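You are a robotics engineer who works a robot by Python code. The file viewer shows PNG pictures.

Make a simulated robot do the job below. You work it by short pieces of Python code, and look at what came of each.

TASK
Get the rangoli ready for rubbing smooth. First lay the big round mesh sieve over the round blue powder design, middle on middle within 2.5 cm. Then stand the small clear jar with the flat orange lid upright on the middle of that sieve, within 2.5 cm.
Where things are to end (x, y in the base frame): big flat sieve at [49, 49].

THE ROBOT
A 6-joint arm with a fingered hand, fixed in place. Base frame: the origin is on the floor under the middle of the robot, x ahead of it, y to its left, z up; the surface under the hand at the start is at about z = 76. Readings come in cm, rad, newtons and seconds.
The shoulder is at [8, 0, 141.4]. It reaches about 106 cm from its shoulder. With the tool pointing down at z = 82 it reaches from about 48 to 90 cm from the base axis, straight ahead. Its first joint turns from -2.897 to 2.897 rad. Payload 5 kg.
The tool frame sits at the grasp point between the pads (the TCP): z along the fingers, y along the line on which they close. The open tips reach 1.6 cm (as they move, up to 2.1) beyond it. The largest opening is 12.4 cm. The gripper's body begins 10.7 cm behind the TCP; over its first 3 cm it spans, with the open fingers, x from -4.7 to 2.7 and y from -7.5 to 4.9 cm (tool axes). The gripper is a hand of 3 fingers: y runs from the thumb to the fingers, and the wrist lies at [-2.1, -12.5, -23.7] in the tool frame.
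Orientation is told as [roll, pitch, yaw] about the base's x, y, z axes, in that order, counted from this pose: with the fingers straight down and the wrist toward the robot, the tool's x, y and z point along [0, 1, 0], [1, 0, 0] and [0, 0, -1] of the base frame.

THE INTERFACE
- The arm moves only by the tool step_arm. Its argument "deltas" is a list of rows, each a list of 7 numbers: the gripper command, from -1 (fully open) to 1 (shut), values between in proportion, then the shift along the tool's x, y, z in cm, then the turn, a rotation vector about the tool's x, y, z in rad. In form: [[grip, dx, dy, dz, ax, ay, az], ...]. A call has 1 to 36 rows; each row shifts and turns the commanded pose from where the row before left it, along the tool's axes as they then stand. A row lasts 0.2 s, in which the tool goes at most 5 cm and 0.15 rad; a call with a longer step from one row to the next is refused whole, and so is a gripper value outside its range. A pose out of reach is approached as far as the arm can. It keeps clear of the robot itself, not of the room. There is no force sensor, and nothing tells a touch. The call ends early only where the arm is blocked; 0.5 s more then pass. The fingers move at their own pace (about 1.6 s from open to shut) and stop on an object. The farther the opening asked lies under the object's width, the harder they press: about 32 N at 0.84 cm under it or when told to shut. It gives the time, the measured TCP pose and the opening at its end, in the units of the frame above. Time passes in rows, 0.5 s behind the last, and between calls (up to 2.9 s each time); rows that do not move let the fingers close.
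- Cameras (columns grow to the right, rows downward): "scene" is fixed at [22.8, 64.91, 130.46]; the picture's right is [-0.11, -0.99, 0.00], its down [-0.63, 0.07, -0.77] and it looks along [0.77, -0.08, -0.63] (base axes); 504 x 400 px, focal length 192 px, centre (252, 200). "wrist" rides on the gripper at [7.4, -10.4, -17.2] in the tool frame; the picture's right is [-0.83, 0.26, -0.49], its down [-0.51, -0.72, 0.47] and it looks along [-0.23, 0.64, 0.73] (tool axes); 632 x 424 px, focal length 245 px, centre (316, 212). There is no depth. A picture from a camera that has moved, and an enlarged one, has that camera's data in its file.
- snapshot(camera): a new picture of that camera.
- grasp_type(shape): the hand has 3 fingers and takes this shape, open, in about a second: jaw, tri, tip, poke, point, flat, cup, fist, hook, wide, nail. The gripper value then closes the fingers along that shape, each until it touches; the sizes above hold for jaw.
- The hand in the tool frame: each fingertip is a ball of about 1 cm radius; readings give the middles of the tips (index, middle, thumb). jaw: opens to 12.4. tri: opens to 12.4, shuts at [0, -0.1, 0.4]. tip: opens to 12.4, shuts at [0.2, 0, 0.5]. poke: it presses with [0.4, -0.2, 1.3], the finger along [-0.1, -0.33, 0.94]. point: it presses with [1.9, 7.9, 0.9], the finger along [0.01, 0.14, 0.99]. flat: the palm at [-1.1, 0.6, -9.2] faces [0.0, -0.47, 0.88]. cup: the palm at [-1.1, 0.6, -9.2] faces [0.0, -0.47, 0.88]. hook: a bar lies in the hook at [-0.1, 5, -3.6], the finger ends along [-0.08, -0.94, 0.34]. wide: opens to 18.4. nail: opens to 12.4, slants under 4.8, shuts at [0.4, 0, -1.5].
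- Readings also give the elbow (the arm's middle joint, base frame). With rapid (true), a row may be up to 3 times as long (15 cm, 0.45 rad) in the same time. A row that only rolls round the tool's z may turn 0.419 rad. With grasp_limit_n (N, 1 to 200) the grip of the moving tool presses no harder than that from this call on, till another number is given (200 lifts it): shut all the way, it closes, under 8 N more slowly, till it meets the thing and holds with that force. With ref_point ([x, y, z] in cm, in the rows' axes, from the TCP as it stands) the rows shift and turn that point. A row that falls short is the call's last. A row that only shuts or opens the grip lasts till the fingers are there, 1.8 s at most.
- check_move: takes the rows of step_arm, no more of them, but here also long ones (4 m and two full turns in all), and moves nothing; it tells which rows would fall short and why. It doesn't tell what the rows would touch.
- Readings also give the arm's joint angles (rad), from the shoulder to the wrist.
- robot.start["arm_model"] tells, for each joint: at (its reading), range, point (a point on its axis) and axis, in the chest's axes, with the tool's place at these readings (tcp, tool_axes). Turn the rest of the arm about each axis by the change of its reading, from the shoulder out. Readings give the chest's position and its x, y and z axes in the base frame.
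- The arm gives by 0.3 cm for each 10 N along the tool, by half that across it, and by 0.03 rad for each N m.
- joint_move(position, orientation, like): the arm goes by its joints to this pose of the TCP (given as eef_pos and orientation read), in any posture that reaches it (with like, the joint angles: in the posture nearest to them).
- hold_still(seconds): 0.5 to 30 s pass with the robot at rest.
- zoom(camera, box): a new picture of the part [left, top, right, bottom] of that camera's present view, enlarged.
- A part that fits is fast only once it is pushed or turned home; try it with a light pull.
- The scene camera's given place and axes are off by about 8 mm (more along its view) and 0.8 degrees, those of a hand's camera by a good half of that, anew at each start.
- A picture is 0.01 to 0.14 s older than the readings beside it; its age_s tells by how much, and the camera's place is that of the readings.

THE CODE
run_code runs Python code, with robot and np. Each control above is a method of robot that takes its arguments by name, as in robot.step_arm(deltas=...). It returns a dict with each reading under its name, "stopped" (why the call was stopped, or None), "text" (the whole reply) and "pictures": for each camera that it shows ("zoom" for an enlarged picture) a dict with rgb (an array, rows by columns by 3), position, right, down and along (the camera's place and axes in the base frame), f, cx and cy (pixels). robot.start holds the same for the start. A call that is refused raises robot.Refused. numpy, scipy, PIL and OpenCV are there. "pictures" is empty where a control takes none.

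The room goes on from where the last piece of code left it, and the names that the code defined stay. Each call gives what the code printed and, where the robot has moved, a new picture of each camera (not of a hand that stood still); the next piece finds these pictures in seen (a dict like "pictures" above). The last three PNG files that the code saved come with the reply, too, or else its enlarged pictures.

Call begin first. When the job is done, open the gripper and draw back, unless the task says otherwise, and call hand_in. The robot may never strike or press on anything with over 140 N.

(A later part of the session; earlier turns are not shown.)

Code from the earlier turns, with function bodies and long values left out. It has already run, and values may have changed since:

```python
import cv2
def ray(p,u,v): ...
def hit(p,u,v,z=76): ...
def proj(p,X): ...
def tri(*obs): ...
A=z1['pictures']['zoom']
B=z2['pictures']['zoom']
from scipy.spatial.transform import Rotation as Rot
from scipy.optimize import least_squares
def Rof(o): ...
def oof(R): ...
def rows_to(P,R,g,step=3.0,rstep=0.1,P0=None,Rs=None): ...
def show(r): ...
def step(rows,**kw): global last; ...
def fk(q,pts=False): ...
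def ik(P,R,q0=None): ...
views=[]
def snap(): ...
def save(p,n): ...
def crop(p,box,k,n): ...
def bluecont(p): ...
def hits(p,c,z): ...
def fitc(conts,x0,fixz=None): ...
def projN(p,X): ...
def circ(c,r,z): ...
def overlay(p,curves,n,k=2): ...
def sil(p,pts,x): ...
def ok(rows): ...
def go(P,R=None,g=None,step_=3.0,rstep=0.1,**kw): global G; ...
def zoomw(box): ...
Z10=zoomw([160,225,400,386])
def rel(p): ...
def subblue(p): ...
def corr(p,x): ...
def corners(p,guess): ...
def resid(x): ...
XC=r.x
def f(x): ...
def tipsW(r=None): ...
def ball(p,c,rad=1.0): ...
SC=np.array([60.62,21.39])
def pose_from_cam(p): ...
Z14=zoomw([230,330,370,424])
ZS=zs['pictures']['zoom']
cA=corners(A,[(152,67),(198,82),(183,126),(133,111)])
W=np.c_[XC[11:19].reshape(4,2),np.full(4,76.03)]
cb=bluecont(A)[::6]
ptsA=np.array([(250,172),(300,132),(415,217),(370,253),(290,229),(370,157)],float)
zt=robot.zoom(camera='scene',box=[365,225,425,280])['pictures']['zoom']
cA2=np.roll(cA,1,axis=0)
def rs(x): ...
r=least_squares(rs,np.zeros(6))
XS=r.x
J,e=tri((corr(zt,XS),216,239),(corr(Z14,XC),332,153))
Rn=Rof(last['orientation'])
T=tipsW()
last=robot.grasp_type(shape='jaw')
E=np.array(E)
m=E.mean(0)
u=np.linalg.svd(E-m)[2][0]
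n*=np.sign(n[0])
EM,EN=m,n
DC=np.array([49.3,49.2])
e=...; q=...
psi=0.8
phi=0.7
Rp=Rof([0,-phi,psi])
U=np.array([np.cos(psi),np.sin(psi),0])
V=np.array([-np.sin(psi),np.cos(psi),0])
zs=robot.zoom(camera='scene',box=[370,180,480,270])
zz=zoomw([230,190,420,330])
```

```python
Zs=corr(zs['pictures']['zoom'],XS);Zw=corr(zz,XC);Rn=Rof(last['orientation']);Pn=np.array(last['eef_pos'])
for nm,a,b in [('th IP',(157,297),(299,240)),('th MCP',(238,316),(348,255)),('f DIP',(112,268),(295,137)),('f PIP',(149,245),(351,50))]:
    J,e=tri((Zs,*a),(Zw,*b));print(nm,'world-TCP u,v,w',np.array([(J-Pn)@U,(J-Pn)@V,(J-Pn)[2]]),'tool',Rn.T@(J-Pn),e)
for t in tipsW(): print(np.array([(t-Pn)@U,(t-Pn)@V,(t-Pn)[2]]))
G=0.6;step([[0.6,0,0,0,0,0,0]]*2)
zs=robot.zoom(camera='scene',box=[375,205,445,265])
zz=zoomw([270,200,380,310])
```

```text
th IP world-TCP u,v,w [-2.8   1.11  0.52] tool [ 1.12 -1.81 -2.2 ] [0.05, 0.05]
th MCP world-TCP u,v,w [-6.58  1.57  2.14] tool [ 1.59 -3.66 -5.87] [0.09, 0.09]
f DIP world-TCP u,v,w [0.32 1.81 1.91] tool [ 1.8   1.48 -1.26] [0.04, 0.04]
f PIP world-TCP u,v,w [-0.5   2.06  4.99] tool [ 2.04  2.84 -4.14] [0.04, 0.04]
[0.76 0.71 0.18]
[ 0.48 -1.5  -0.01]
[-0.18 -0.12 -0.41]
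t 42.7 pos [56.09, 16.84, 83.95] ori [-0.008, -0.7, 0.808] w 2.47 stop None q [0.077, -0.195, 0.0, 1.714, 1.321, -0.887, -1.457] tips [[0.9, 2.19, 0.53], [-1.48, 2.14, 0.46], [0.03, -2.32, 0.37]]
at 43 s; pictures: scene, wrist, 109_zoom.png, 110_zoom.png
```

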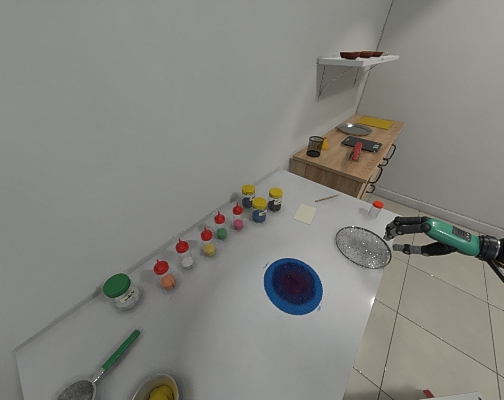

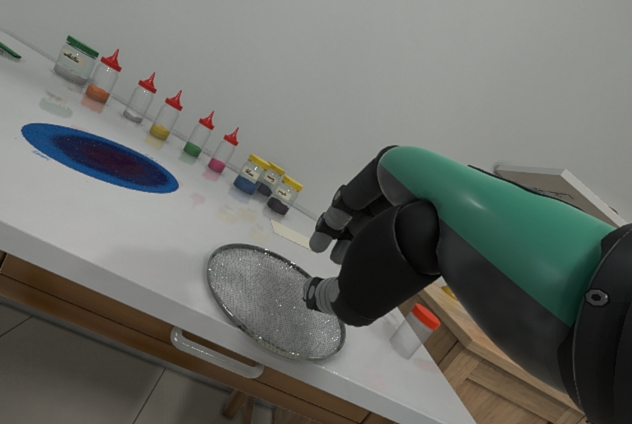

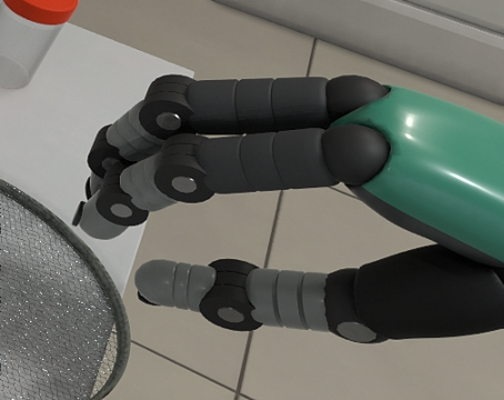

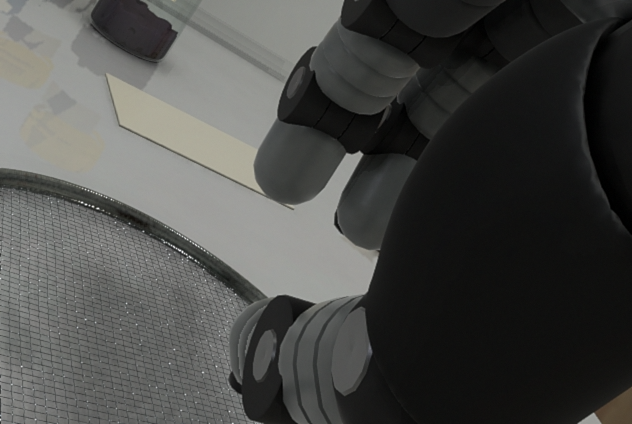

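```python
SC=np.array([60.57,21.35])
Pgr=np.r_[SC,76.8]-9.09*U+0.2*V
print(Pgr)
go(Pgr+[0,0,5],Rp,g=0.68,step_=1.5)
go(Pgr+[0,0,2.2],Rp,step_=1.0)
def uvw(X): 
    d=np.atleast_2d(X)-(np.r_[SC,76]-8.95*U);return np.c_[d@U,d@V,d[:,2]]
print(uvw(tipsW()))
zz=zoomw([220,190,400,330]);q=corr(zz,XC)
overlay(q,[circ(SC,8.95,76.6)]+[ball(q,t) for t in tipsW()],'o1.png')
zs=robot.zoom(camera='scene',box=[355,220,425,280]);q=corr(zs['pictures']['zoom'],XS)
overlay(q,[circ(SC,8.95,76.6)]+[ball(q,t) for t in tipsW()],'o2.png')
```

```text
[54.09 14.97 76.8 ]
t 43.8 pos [54.02, 15.06, 81.83] ori [0.002, -0.699, 0.798] w 1.87 stop None q [0.14, -0.23, 0.0, 1.686, 1.375, -0.929, -1.545] tips [[0.92, 1.77, 0.48], [-1.47, 1.96, 0.53], [0.04, -1.84, 0.3]]
t 44.8 pos [54.16, 15.09, 79.03] ori [0.002, -0.699, 0.798] w 1.89 stop None q [0.141, -0.211, 0.0, 1.593, 1.431, -0.92, -1.637] tips [[0.85, 1.87, 0.52], [-1.47, 1.96, 0.53], [0.0, -2.08, 0.41]]
[[ 1.76  1.08  3.84]
 [ 1.83 -1.24  3.88]
 [-1.33  0.24  1.38]]
at 45 s; pictures: scene, wrist, o1.png, o2.png
```

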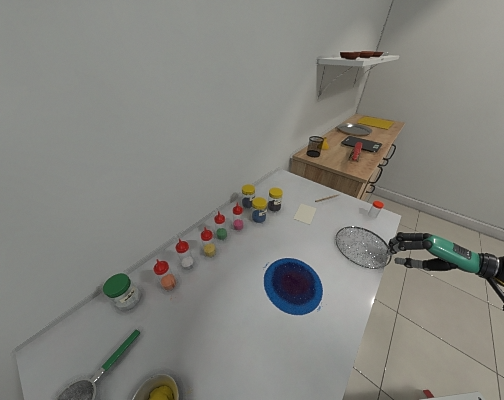

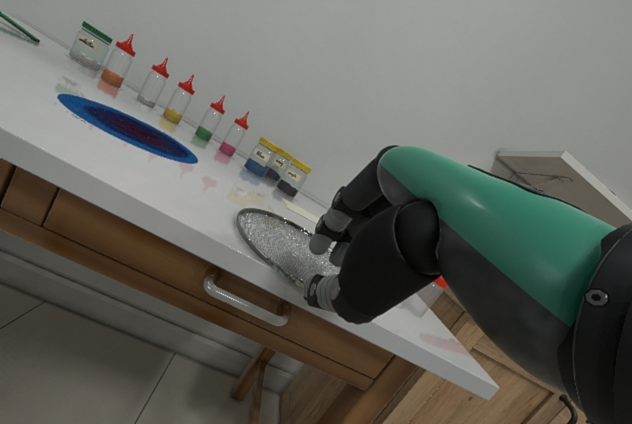

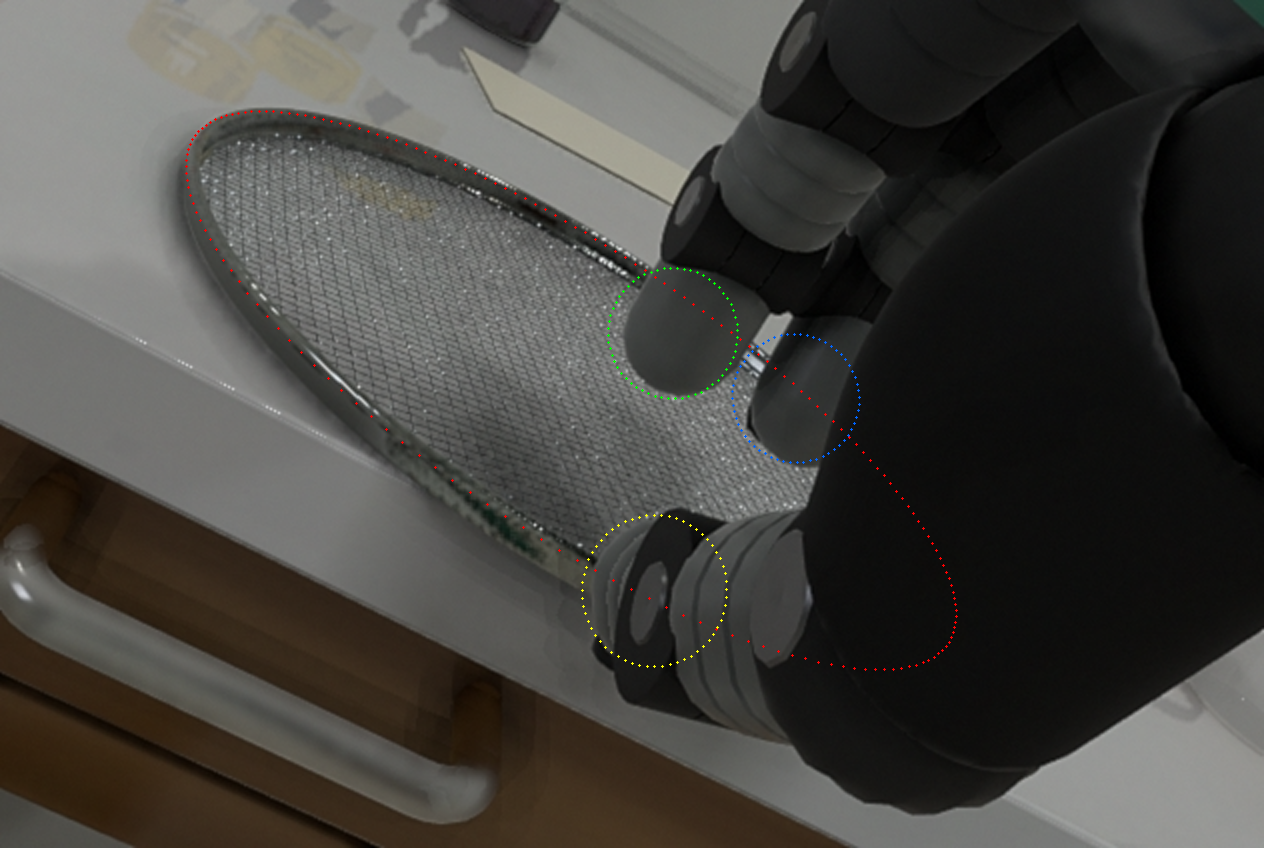

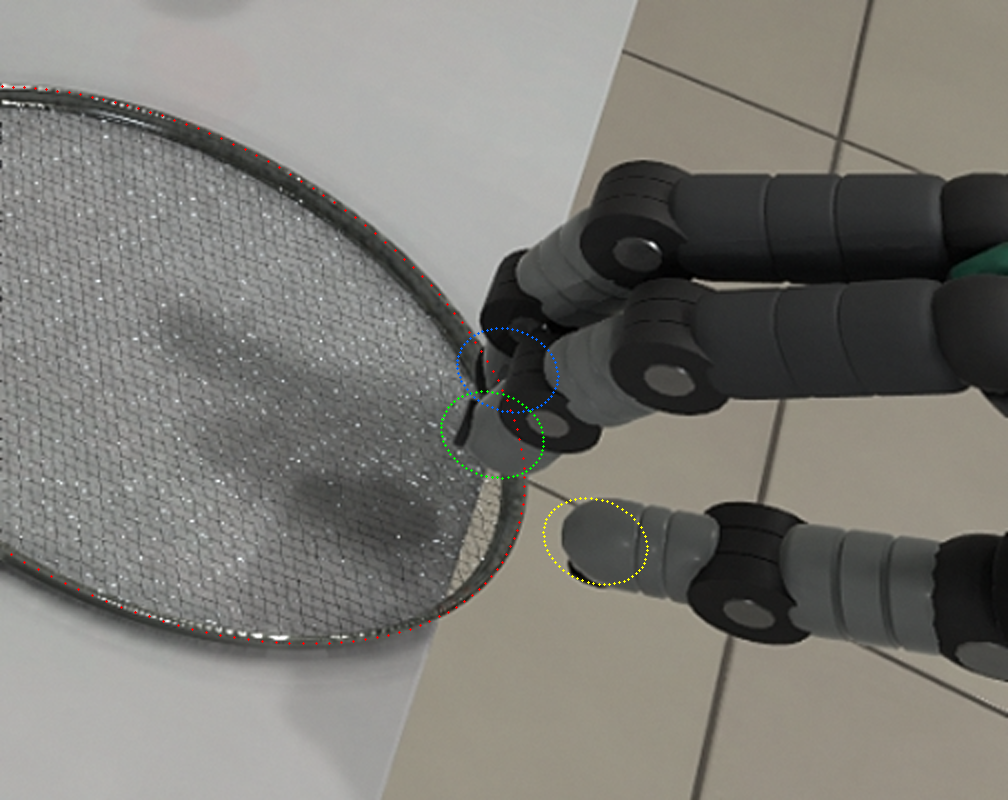

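```python
def relmove(d,n=1,g=None,rv=None,**kw):
    # d in base axes, added to the commanded pose
    global G
    if g is not None: G=g
    R=Rof(last['orientation']);rows=[]
    rv=np.zeros(3) if rv is None else R.T@np.array(rv,float)
    for i in range(n):
        rows.append([float(G)]+list(map(float,R.T@np.array(d,float)/n))+list(map(float,rv/n)))
        R=R@Rot.from_rotvec(rv/n).as_matrix()
    return step(rows,**kw)
def look(wb=[220,190,400,330],sb=[355,220,425,280]):
    zz=zoomw(wb);zs=robot.zoom(camera='scene',box=sb)['pictures']['zoom'];return zz,zs
relmove(0.1*U+[0,0,-2.2],4)
print(uvw(tipsW()))
zz,zs=look([270,215,370,305],[365,235,415,280])
```

```text
t 46.1 pos [54.12, 15.11, 76.79] ori [0.0, -0.7, 0.798] w 1.89 stop None q [0.136, -0.192, 0.0, 1.515, 1.475, -0.906, -1.71] tips [[0.85, 1.87, 0.52], [-1.47, 1.96, 0.53], [0.0, -2.08, 0.41]]
[[ 1.75  1.13  1.6 ]
 [ 1.82 -1.19  1.65]
 [-1.35  0.28 -0.86]]
at 46 s; pictures: scene, wrist, 120_zoom.png, 121_zoom.png
```

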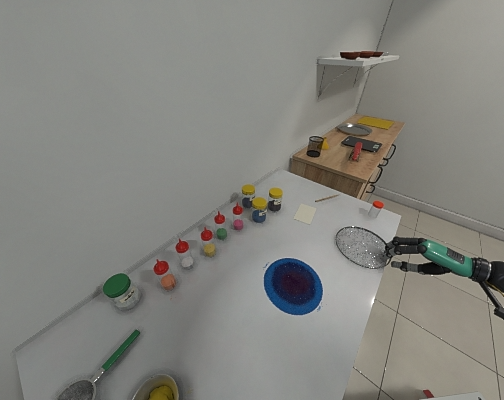

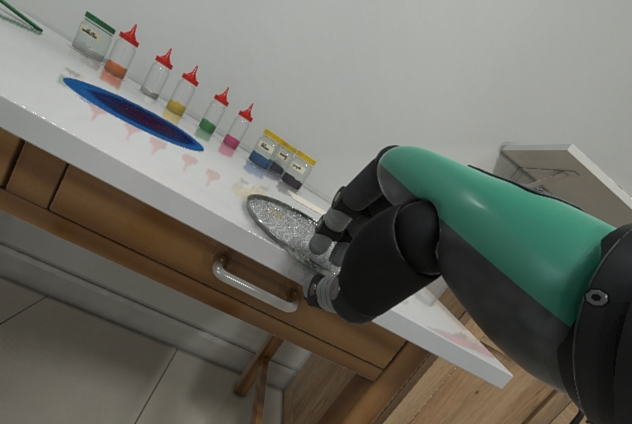

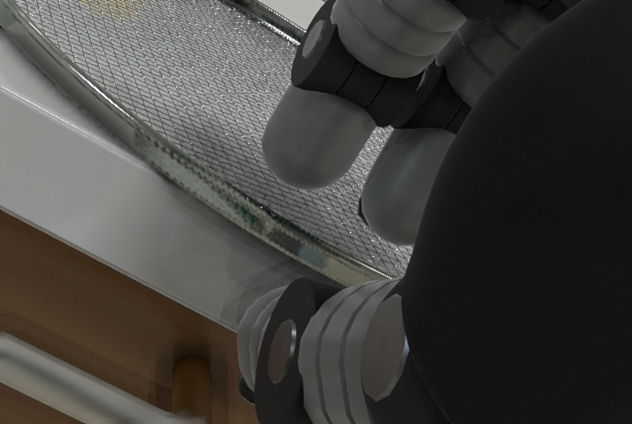

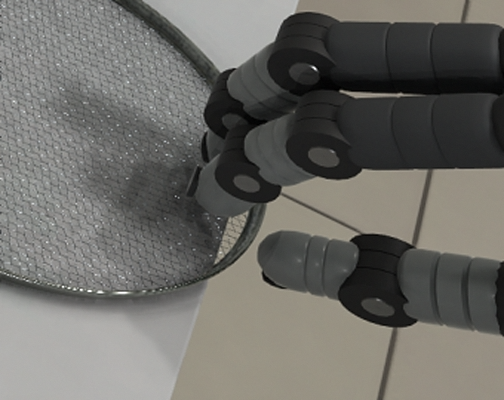

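```python
th=np.linspace(0,2*np.pi,360,endpoint=False)
q=corr(zz,XC);overlay(q,[circ(SC,8.95,76.6),circ(SC,8.95,76.0)]+[np.vstack([ball(q,t) for t in tipsW()])],'o1.png')
q=corr(zs,XS);overlay(q,[circ(SC,8.95,76.6),circ(SC,8.95,76.0)]+[np.vstack([ball(q,t) for t in tipsW()])],'o2.png')
```

```text
at 46 s; pictures: o1.png, o2.png
```

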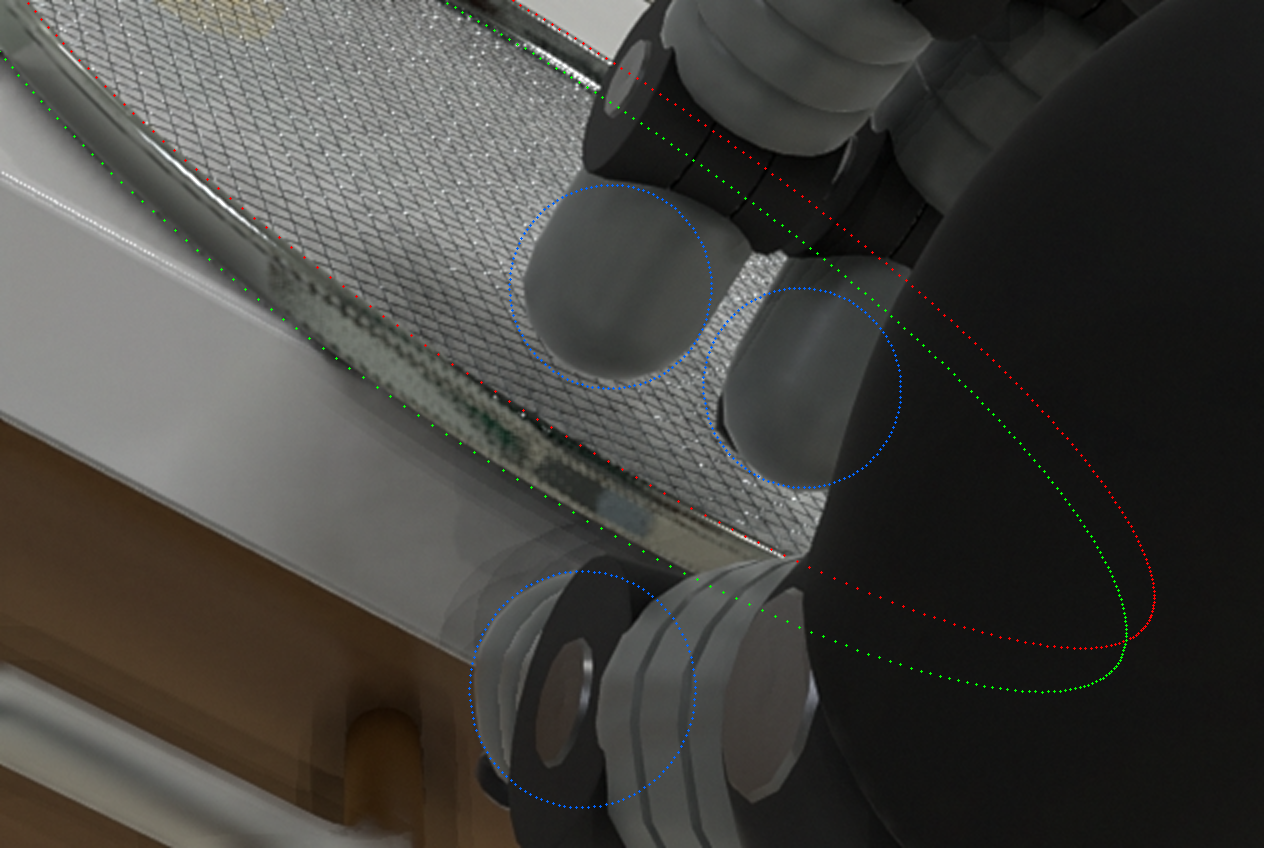

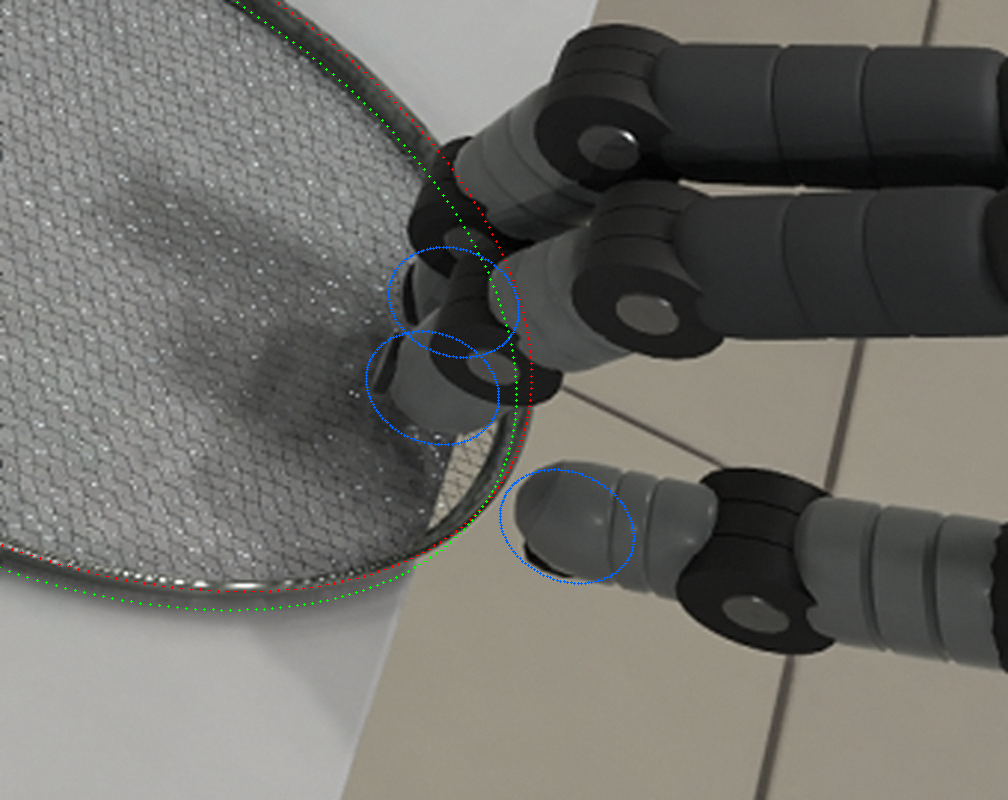

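```python
G=1.0
step([[1,0,0,0,0,0,0]]*4,grasp_limit_n=15)
print(uvw(tipsW()))
zz,zs=look([230,180,380,305],[330,215,420,290])
```

```text
t 47.6 pos [54.25, 15.07, 77.01] ori [-0.004, -0.701, 0.8] w 0.06 stop None q [0.136, -0.192, 0.0, 1.517, 1.477, -0.908, -1.712] tips [[0.86, 0.82, 0.43], [-1.58, 1.02, 0.56], [-0.02, -1.03, 0.38]]
[[ 0.95  1.02  1.21]
 [ 1.18 -1.42  1.24]
 [-0.5   0.14  0.06]]
at 48 s; pictures: scene, wrist, 124_zoom.png, 125_zoom.png
```

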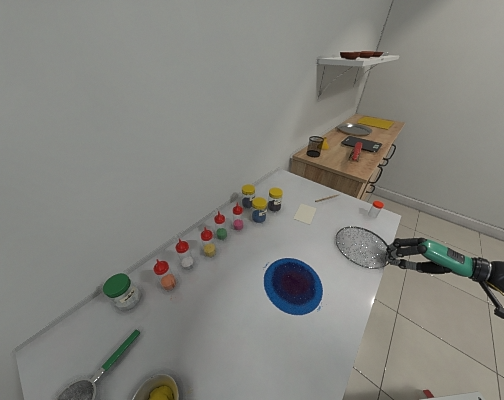

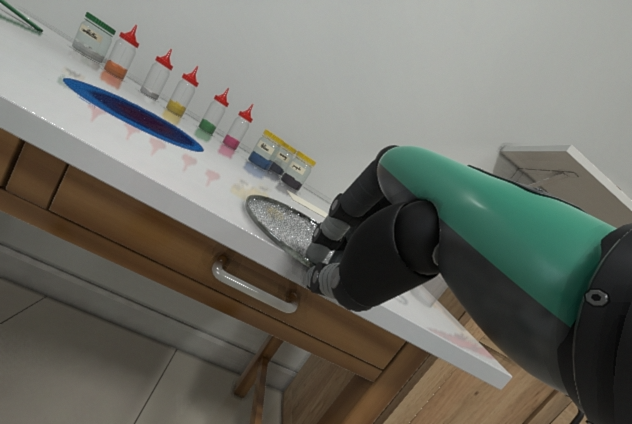

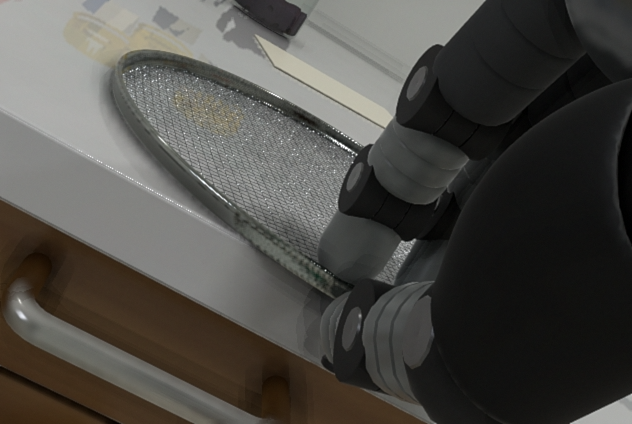

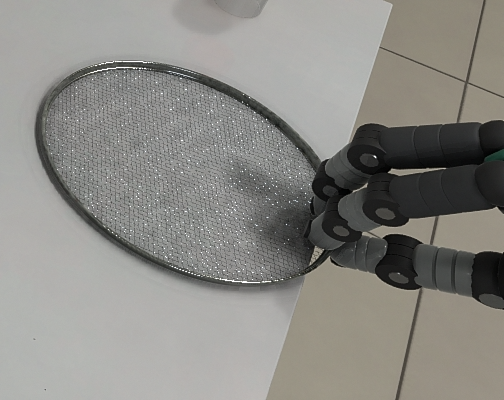

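```python
relmove([0,0,1.5],5)
print(uvw(tipsW()))
zz,zs=look([230,180,380,305],[330,215,420,290])
```

```text
t 49.1 pos [54.15, 15.15, 78.2] ori [0.001, -0.698, 0.799] w 0.0 stop None q [0.136, -0.204, 0.0, 1.566, 1.443, -0.911, -1.66] tips [[0.89, 0.75, 0.47], [-1.48, 0.79, 0.52], [0.03, -0.99, 0.33]]
[[ 0.91  1.18  2.32]
 [ 0.97 -1.19  2.31]
 [-0.52  0.32  1.31]]
at 49 s; pictures: scene, wrist, 128_zoom.png, 129_zoom.png
```

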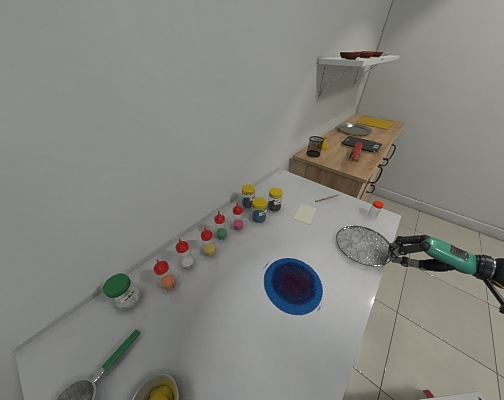

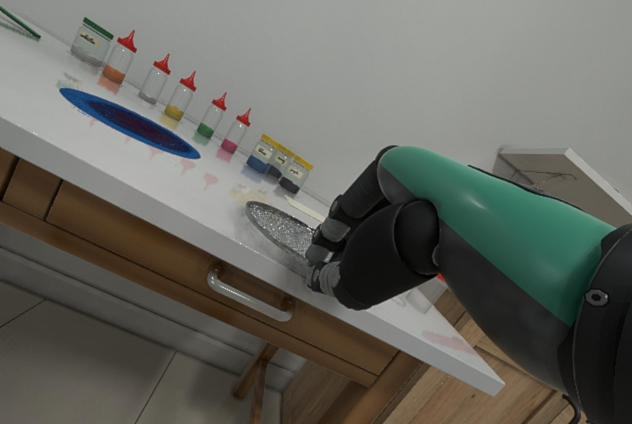

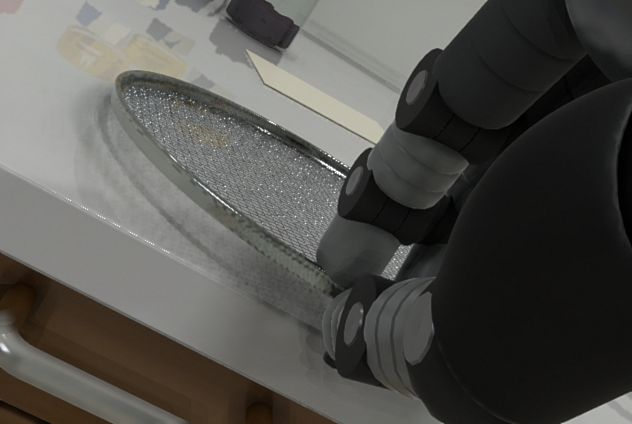

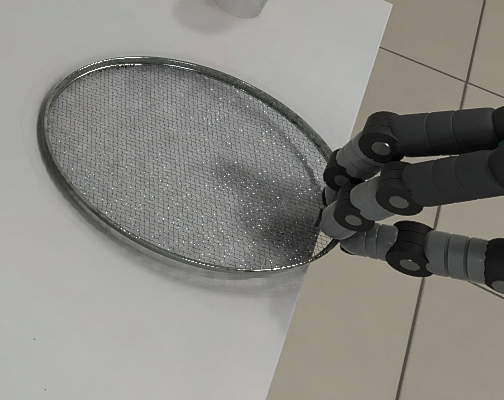

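```python
relmove([0,0,1.0],4)
print(uvw(tipsW()))
zz,zs=look([230,180,380,305],[330,215,420,290])
```

```text
t 50.2 pos [54.23, 15.04, 79.24] ori [0.001, -0.696, 0.798] w 0.0 stop None q [0.14, -0.211, 0.0, 1.602, 1.421, -0.918, -1.623] tips [[0.78, 0.83, 0.52], [-1.59, 0.85, 0.52], [0.03, -0.99, 0.33]]
[[ 0.98  0.93  3.37]
 [ 0.99 -1.44  3.38]
 [-0.54  0.18  2.35]]
at 50 s; pictures: scene, wrist, 132_zoom.png, 133_zoom.png
```

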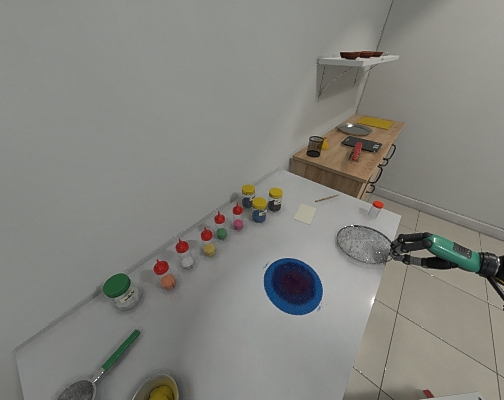

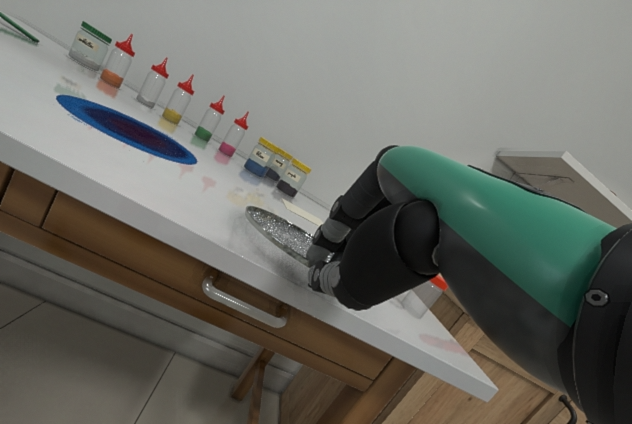

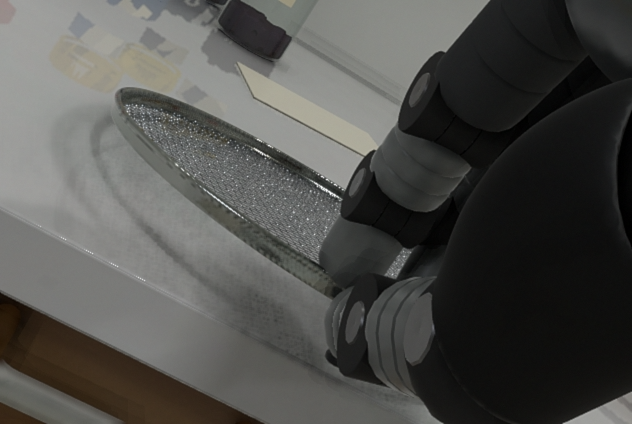

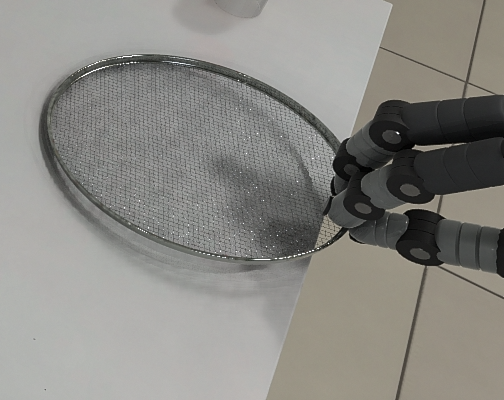

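```python
def ring(x,r,h):
    R=Rot.from_rotvec(x[3]*V+x[4]*U).as_matrix()
    return x[:3]+np.c_[r*np.cos(th),r*np.sin(th),np.full_like(th,h)]@R.T
def silres(p,pts,x):
    P=np.vstack([projN(p,ring(x,8.95,0.6)),projN(p,ring(x,8.9,0.05))]).astype(np.float32)
    H=cv2.convexHull(P)
    return np.array([cv2.pointPolygonTest(H,(float(u),float(v)),True) for u,v in pts])
def fitring(obs,x0):
    r=least_squares(lambda x:np.concatenate([silres(p,pts,x) for p,pts in obs]),x0,diff_step=None,x_scale=[1,1,1,.1,.1],jac=lambda x:np.array([(np.concatenate([silres(p,pts,x+e) for p,pts in obs])-np.concatenate([silres(p,pts,x-e) for p,pts in obs]))/(2*e.sum()) for e in np.diag([.02,.02,.02,.002,.002])]).T)
    return r.x,r.fun.std()
qs=corr(zs,XS);qw=corr(zz,XC)
ps=[(45,125),(60,80),(135,54),(220,64),(300,108),(335,148),(70,185),(150,243),(250,262),(310,257)]
pw=[(114,98),(125,87),(200,115),(280,157),(330,183),(135,148),(200,207),(280,266),(325,294)]
x,e=fitring([(qs,ps),(qw,pw)],np.r_[SC,77.2,0.13,0]);print(x.round(3).tolist(),e)
rg=uvw(ring(x,8.95,0.0));print('near',rg[rg[:,0].argmin()],'far',rg[rg[:,0].argmax()]);print(uvw(tipsW()))
z1_=robot.zoom(camera='scene',box=[378,240,406,264])['pictures']['zoom'];z2_=zoomw([290,235,350,300])
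q=corr(z1_,XS);overlay(q,[ring(x,8.95,.6),ring(x,8.95,0)]+[np.vstack([ball(q,t,0.9) for t in tipsW()])],'o1.png')
q=corr(z2_,XC);overlay(q,[ring(x,8.95,.6),ring(x,8.95,0)]+[np.vstack([ball(q,t,0.9) for t in tipsW()])],'o2.png')
```

```text
[60.972, 21.017, 76.96, 0.133, 0.011] 1.8101470680790002
near [ 0.12 -0.55  2.15] far [17.86 -0.49 -0.23]
[[ 0.98  0.93  3.37]
 [ 0.99 -1.44  3.38]
 [-0.54  0.18  2.35]]
at 50 s; pictures: o1.png, o2.png
```

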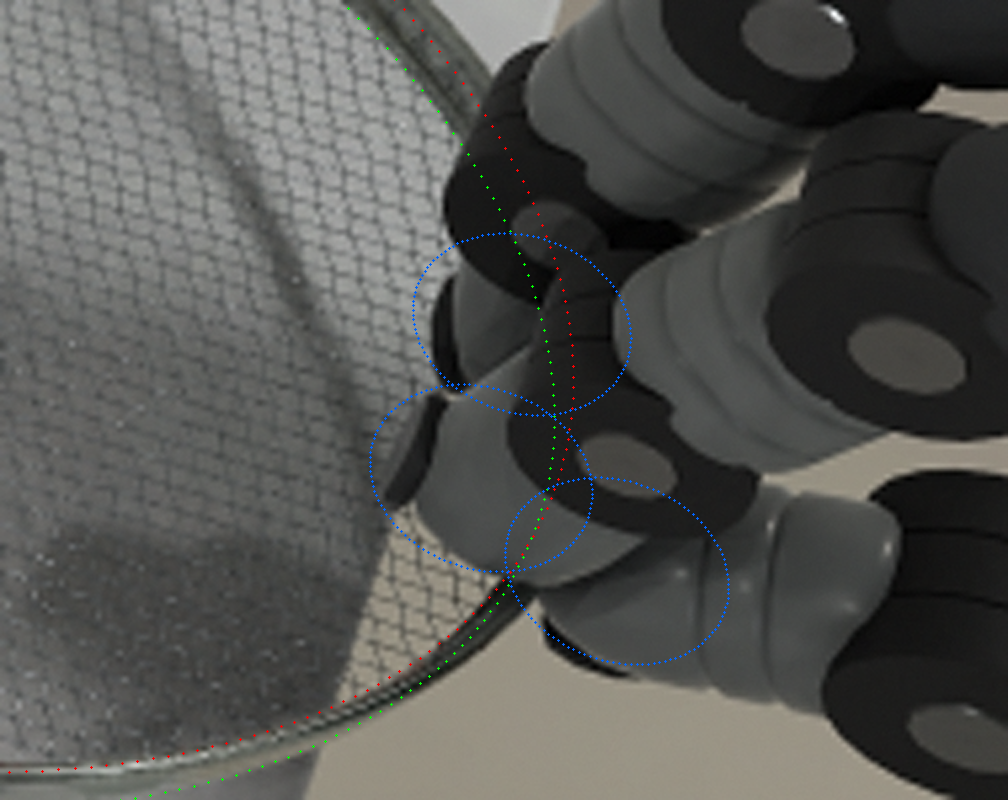

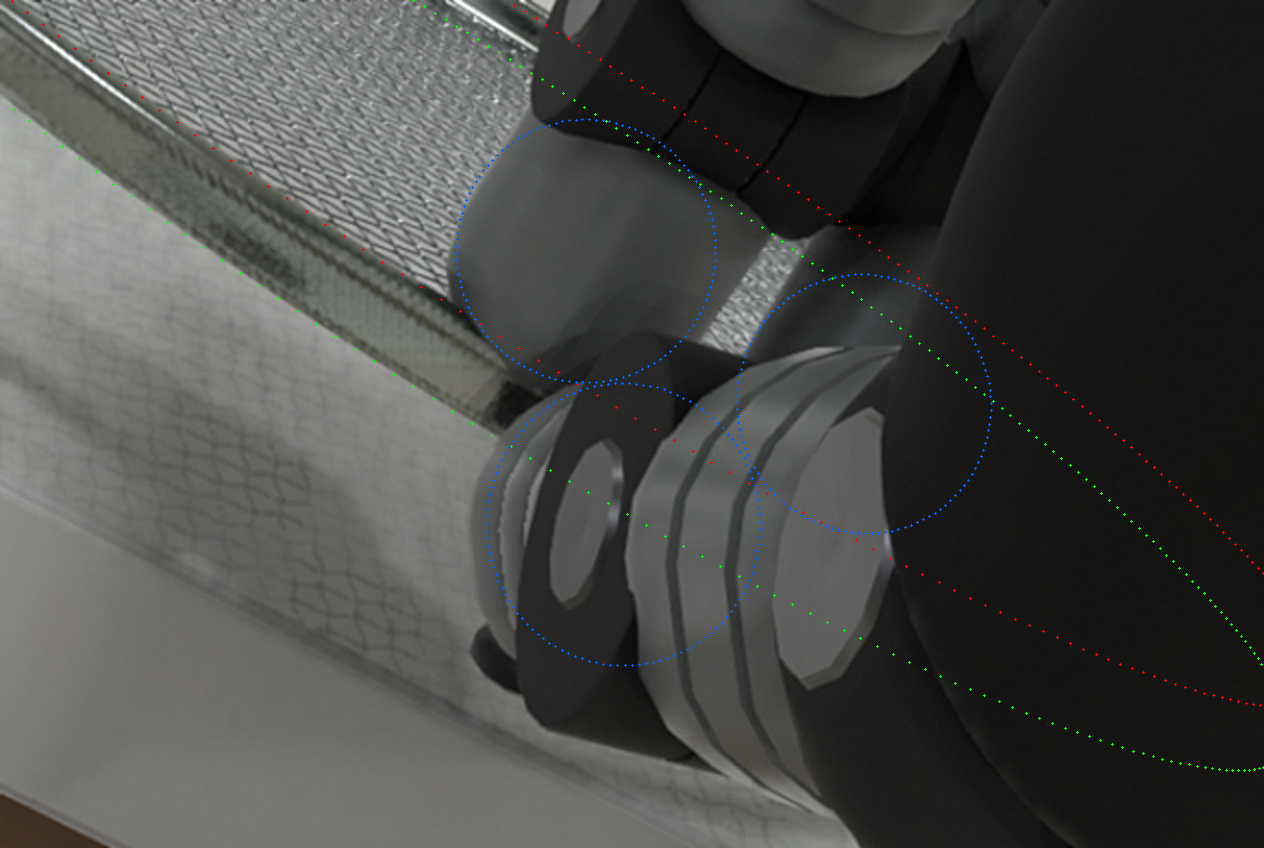

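```python
relmove([0,0,-2.3],6)
step([[1,0,0,0,0,0,0]]*4,grasp_limit_n=40)
print(uvw(tipsW()))
zz0,zs0=look([230,180,380,305],[330,215,420,290])
relmove([0,0,2.0],6)
print(uvw(tipsW()))
zz,zs=look([230,180,380,305],[330,215,420,290])
```

```text
t 51.7 pos [54.26, 15.09, 77.1] ori [0.0, -0.699, 0.797] w 0.0 stop None q [0.136, -0.192, 0.0, 1.52, 1.473, -0.908, -1.705] tips [[0.78, 0.83, 0.52], [-1.59, 0.85, 0.52], [0.03, -0.99, 0.33]]
t 52.9 pos [54.2, 15.08, 77.45] ori [-0.004, -0.705, 0.8] w 0.0 stop None q [0.141, -0.195, 0.0, 1.529, 1.473, -0.913, -1.705] tips [[0.86, 0.41, 0.35], [-1.62, 0.66, 0.53], [-0.3, 0.01, 0.04]]
[[ 0.56  1.06  1.45]
 [ 0.86 -1.42  1.48]
 [ 0.05 -0.1   1.43]]
t 54.6 pos [54.2, 15.03, 78.89] ori [0.002, -0.698, 0.797] w 0.0 stop None q [0.138, -0.208, 0.0, 1.588, 1.429, -0.915, -1.637] tips [[0.77, 0.53, 0.35], [-1.61, 0.58, 0.5], [-0.34, -0.16, -0.02]]
[[ 0.61  0.94  2.96]
 [ 0.74 -1.44  2.88]
 [-0.16 -0.17  2.8 ]]
at 55 s; pictures: scene, wrist, 140_zoom.png, 142_zoom.png, 143_zoom.png
```

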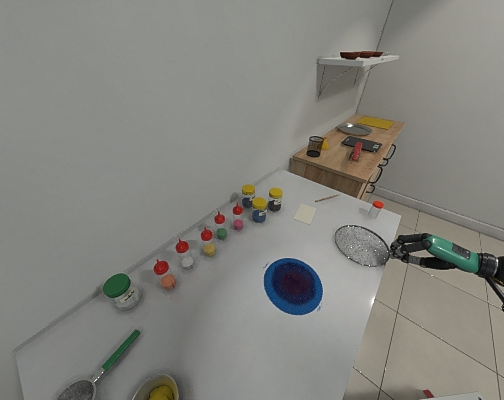

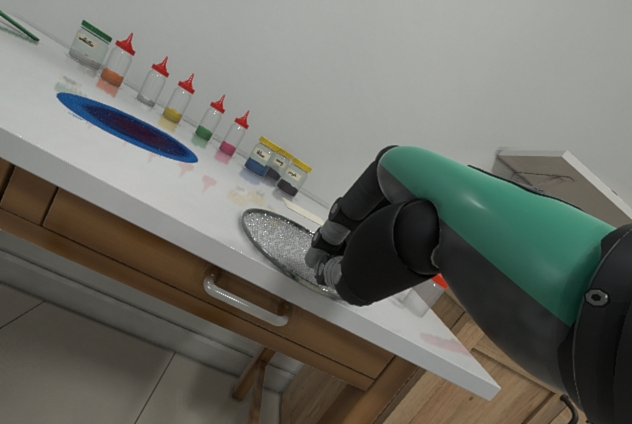

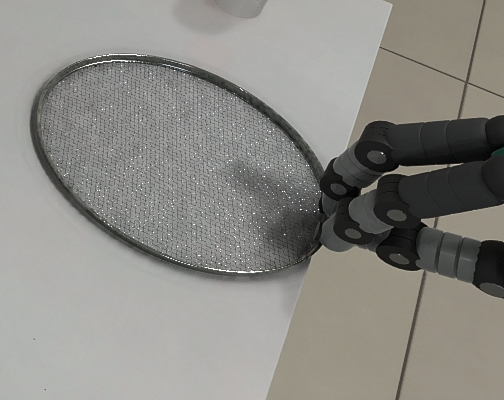

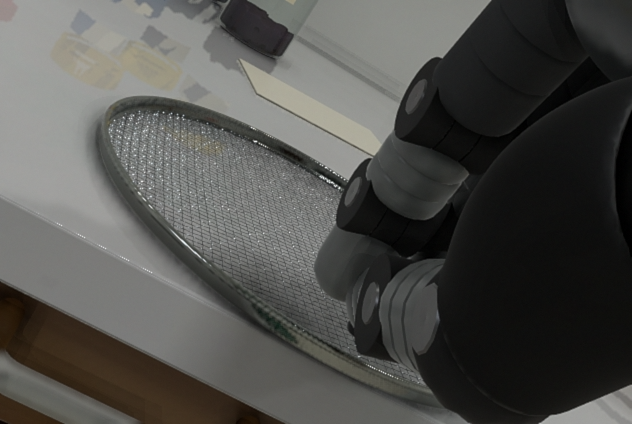

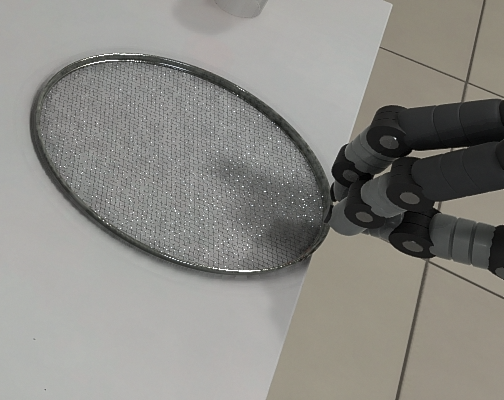

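```python
relmove([0,0,2.0],2)
G=0.3;step([[G,0,0,0,0,0,0]]*2,grasp_limit_n=15)
zz,zs=look([200,190,380,330],[330,215,420,290])
for ps_ in [0.8,0.95,1.1]:
  for ph in [1.05,1.15,1.25]:
    u_=np.array([np.cos(ps_),np.sin(ps_)])
    P=np.r_[SC-2.1*U[:2]-8.5*u_,76.3];R=Rof([0,-ph,ps_])
    t=robot.check_move(deltas=rows_to(P,R,G))['text'].split('\n')[0]
    q,e=ik(P,R);print('src',ps_,ph,q,e,t[:100])
for ps_ in [0.95,1.1,1.25]:
  for ph in [1.05,1.15,1.25]:
    u_=np.array([np.cos(ps_),np.sin(ps_)])
    P=np.r_[DC-8.5*u_,82];R=Rof([0,-ph,ps_])
    t=robot.check_move(deltas=rows_to(P,R,G))['text'].split('\n')[0]
    q,e=ik(P,R);print('dst',ps_,ph,q,e,t[:100])
```

```text
t 55.5 pos [54.36, 15.04, 80.92] ori [0.0, -0.698, 0.797] w 0.0 stop None q [0.14, -0.22, 0.0, 1.655, 1.389, -0.925, -1.571] tips [[0.81, 0.42, 0.42], [-1.61, 0.58, 0.5], [-0.37, -0.02, 0.11]]
t 56.8 pos [54.21, 14.91, 80.93] ori [0.002, -0.698, 0.797] w 4.24 stop None q [0.14, -0.22, 0.0, 1.656, 1.388, -0.927, -1.569] tips [[0.93, 3.08, 0.53], [-1.49, 3.05, 0.53], [-0.03, -3.33, 0.37]]
src 0.8 1.05 [ 0.25 -0.11  0.    1.14  1.97 -1.2  -2.22] 0.0 every row is in reach
src 0.8 1.15 [ 0.24 -0.05  0.    0.99  2.08 -1.31 -2.34] 0.0 every row is in reach
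src 0.8 1.25 [ 0.24  0.02  0.    0.8   2.18 -1.44 -2.46] 0.0 every row is in reach
src 0.95 1.05 [ 0.3   0.01  0.    1.    1.85 -1.37 -2.17] 0.0 every row is in reach
src 0.95 1.15 [ 0.3   0.08  0.    0.83  1.94 -1.47 -2.29] 0.0 every row is in reach
src 0.95 1.25 [ 0.3   0.18  0.    0.58  2.03 -1.59 -2.43] 0.0 every row is in reach
src 1.1 1.05 [ 0.33  0.16  0.    0.81  1.75 -1.52 -2.18] 0.0 every row is in reach
src 1.1 1.15 [ 0.33  0.26  0.    0.57  1.83 -1.62 -2.32] 0.0 every row is in reach
src 1.1 1.25 [ 0.32  0.42  0.    0.2   1.88 -1.73 -2.52] 0.74 would fall short: row 7 (row 7: the arm is stretched; short by 0.3 cm and 0.035 rad; no clear postur
dst 0.95 1.05 [-0.71 -0.18  0.    1.38  2.66 -0.55 -2.69] 0.0 every row is in reach
dst 0.95 1.15 [-0.71 -0.14  0.    1.27  2.77 -0.71 -2.8 ] 0.0 every row is in reach
dst 0.95 1.25 [-0.71 -0.09  0.    1.13  2.85 -0.89 -2.87] 0.0 every row is in reach
dst 1.1 1.05 [-0.55 -0.12  0.    1.33  2.25 -0.73 -2.32] 0.0 every row is in reach
dst 1.1 1.15 [-0.55 -0.09  0.    1.21  2.4  -0.86 -2.47] 0.0 every row is in reach
dst 1.1 1.25 [-0.56 -0.03  0.    1.07  2.52 -1.   -2.59] 0.0 every row is in reach
dst 1.25 1.05 [-0.44 -0.04  0.    1.24  2.03 -0.94 -2.14] 0.0 every row is in reach
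dst 1.25 1.15 [-0.44  0.    0.    1.12  2.18 -1.04 -2.28] 0.0 every row is in reach
dst 1.25 1.25 [-0.44  0.06  0.    0.97  2.3  -1.17 -2.41] 0.0 every row is in reach
at 57 s; pictures: scene, wrist, 147_zoom.png, 148_zoom.png
```

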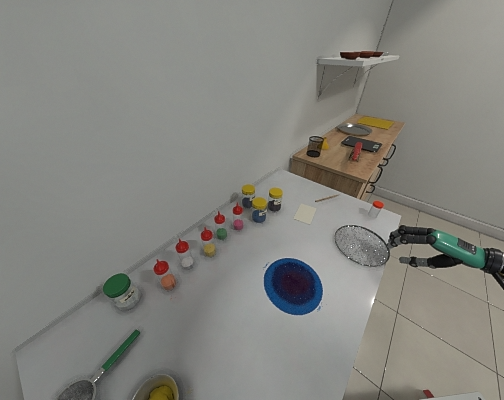

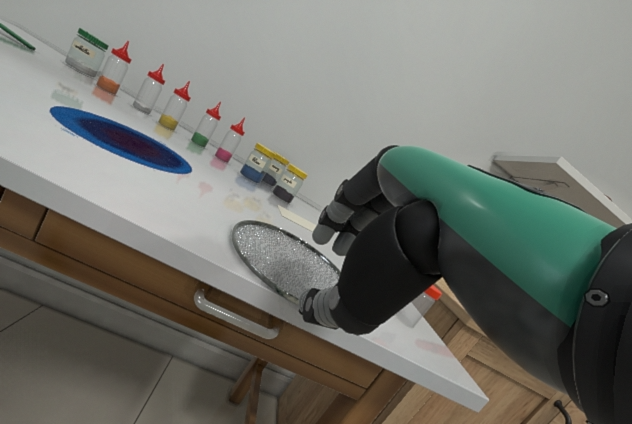

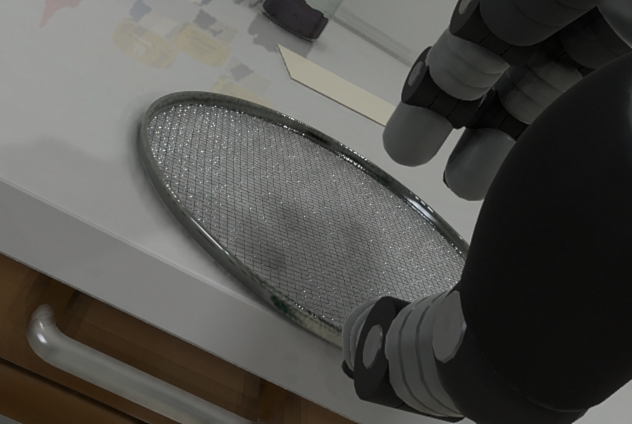

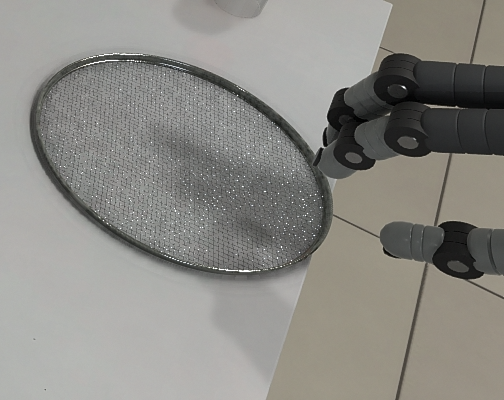

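```python
qs=corr(zs,XS);qw=corr(zz,XC)
ps=[(30,122),(47,77),(120,53),(210,70),(290,125),(333,210),(60,192),(140,254),(245,277),(312,258)]
pw=[(140,128),(150,103),(195,91),(280,113),(360,156),(440,220),(160,195),(215,265),(290,322)]
def flatfit(obs,c0):
    r=least_squares(lambda x:np.concatenate([sil(p,pts,[x[0],x[1],8.95,0.6]) for p,pts in obs]),c0);return r.x,r.fun.std().round(2)
print(flatfit([(qs,ps)],SC),flatfit([(qw,pw)],SC));SC,_=flatfit([(qs,ps),(qw,pw)],SC);print(SC,(SC-EM)@EN)
Pd=np.r_[SC,76]-8.95*U+0.2*V
# fingers (TCP + [1.8, 0.83] at g=.68) go to u=2.1, w=1.15
go(Pd+0.3*U+[0,0,3],Rp,g=0.68,step_=1.0)
print(uvw(tipsW()))
```

```text
(array([61.4 , 21.45]), np.float64(0.1)) (array([61.36, 21.43]), np.float64(0.14))
[61.38 21.44] 8.795186546845745
t 57.9 pos [55.31, 15.41, 79.1] ori [0.001, -0.701, 0.798] w 2.09 stop None q [0.122, -0.185, 0.0, 1.573, 1.426, -0.901, -1.625] tips [[0.81, 1.81, 0.5], [-1.52, 2.05, 0.53], [-0.06, -1.87, 0.29]]
[[ 2.1   0.96  3.89]
 [ 2.3  -1.37  4.02]
 [-0.85  0.09  1.67]]
at 58 s; pictures: scene, wrist
```

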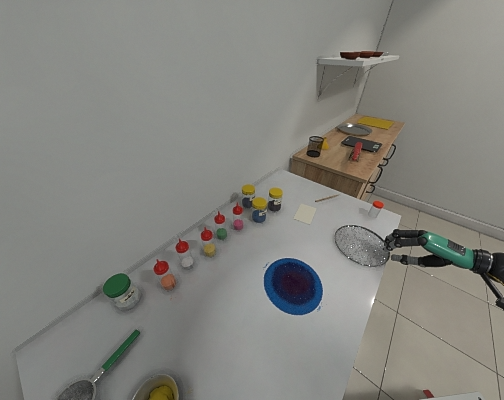

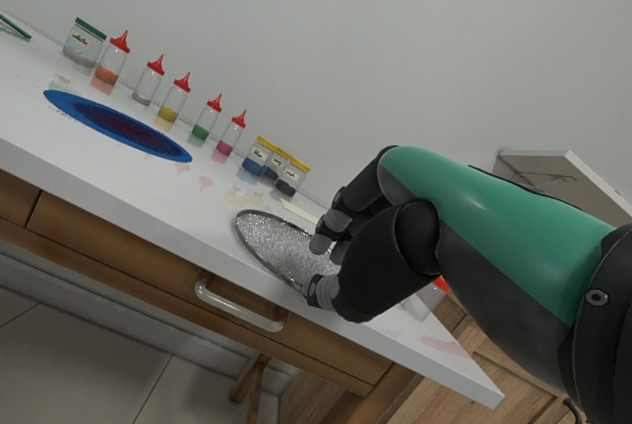

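```python
pc=corr(seen['wrist'],XC);p5=corr(views[5],XC)
for a,b in [((201,293),(148,316)),((275,327),(222,326))]:
    X,e=tri((pc,*a),(p5,*b));print(uvw(X),e)
relmove(-0.5*U,2,g=0.55);step([[G,0,0,0,0,0,0]])
print(uvw(tipsW()))
```

```text
[[ 3.25  7.97 -6.35]] [0.03, 0.03]
[[ 3.29 -0.19 -6.44]] [0.13, 0.13]
t 58.6 pos [54.94, 15.15, 79.0] ori [0.001, -0.701, 0.798] w 2.86 stop None q [0.131, -0.194, 0.0, 1.578, 1.428, -0.909, -1.632] tips [[0.86, 2.29, 0.46], [-1.52, 2.29, 0.47], [-0.03, -2.53, 0.29]]
t 58.9 pos [54.96, 15.15, 79.0] ori [0.001, -0.697, 0.798] w 2.86 stop None q [0.131, -0.194, 0.0, 1.578, 1.428, -0.909, -1.63] tips [[0.86, 2.29, 0.46], [-1.52, 2.29, 0.47], [-0.03, -2.53, 0.29]]
[[ 2.01  1.08  4.12]
 [ 2.02 -1.3   4.11]
 [-1.79  0.19  1.15]]
at 59 s; pictures: scene, wrist
```

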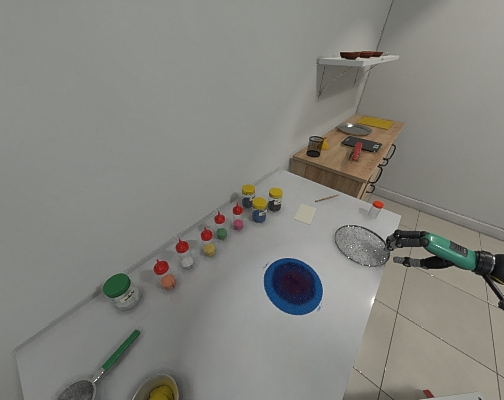

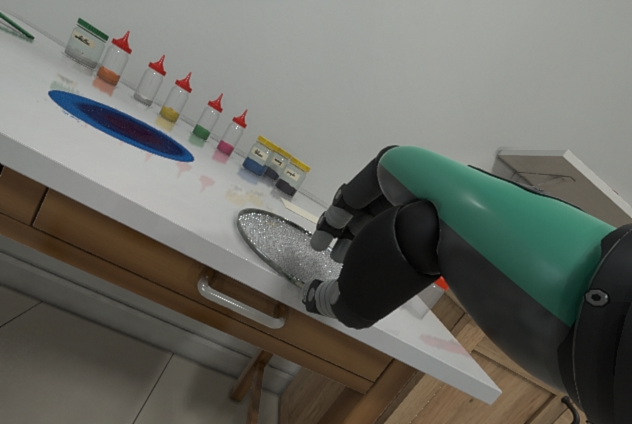

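```python
relmove([0,0,-2.95],5);print(uvw(tipsW()))
relmove(-3.6*U,12);print(uvw(tipsW()))
zz,zs=look([200,180,380,320],[330,215,420,290])
```

```text
t 60.3 pos [54.92, 15.29, 75.98] ori [0.0, -0.699, 0.798] w 2.86 stop None q [0.127, -0.169, 0.0, 1.471, 1.494, -0.897, -1.737] tips [[0.86, 2.29, 0.46], [-1.52, 2.29, 0.47], [-0.03, -2.53, 0.29]]
[[ 2.09  1.2   1.1 ]
 [ 2.09 -1.18  1.09]
 [-1.72  0.32 -1.87]]
t 62.9 pos [52.35, 12.59, 76.09] ori [0.0, -0.699, 0.798] w 2.84 stop None q [0.23, -0.216, 0.0, 1.513, 1.477, -0.993, -1.754] tips [[0.86, 2.29, 0.46], [-1.52, 2.35, 0.53], [-0.03, -2.53, 0.29]]
[[-1.64  1.16  1.21]
 [-1.56 -1.22  1.2 ]
 [-5.44  0.28 -1.76]]
at 63 s; pictures: scene, wrist, 176_zoom.png, 177_zoom.png
```

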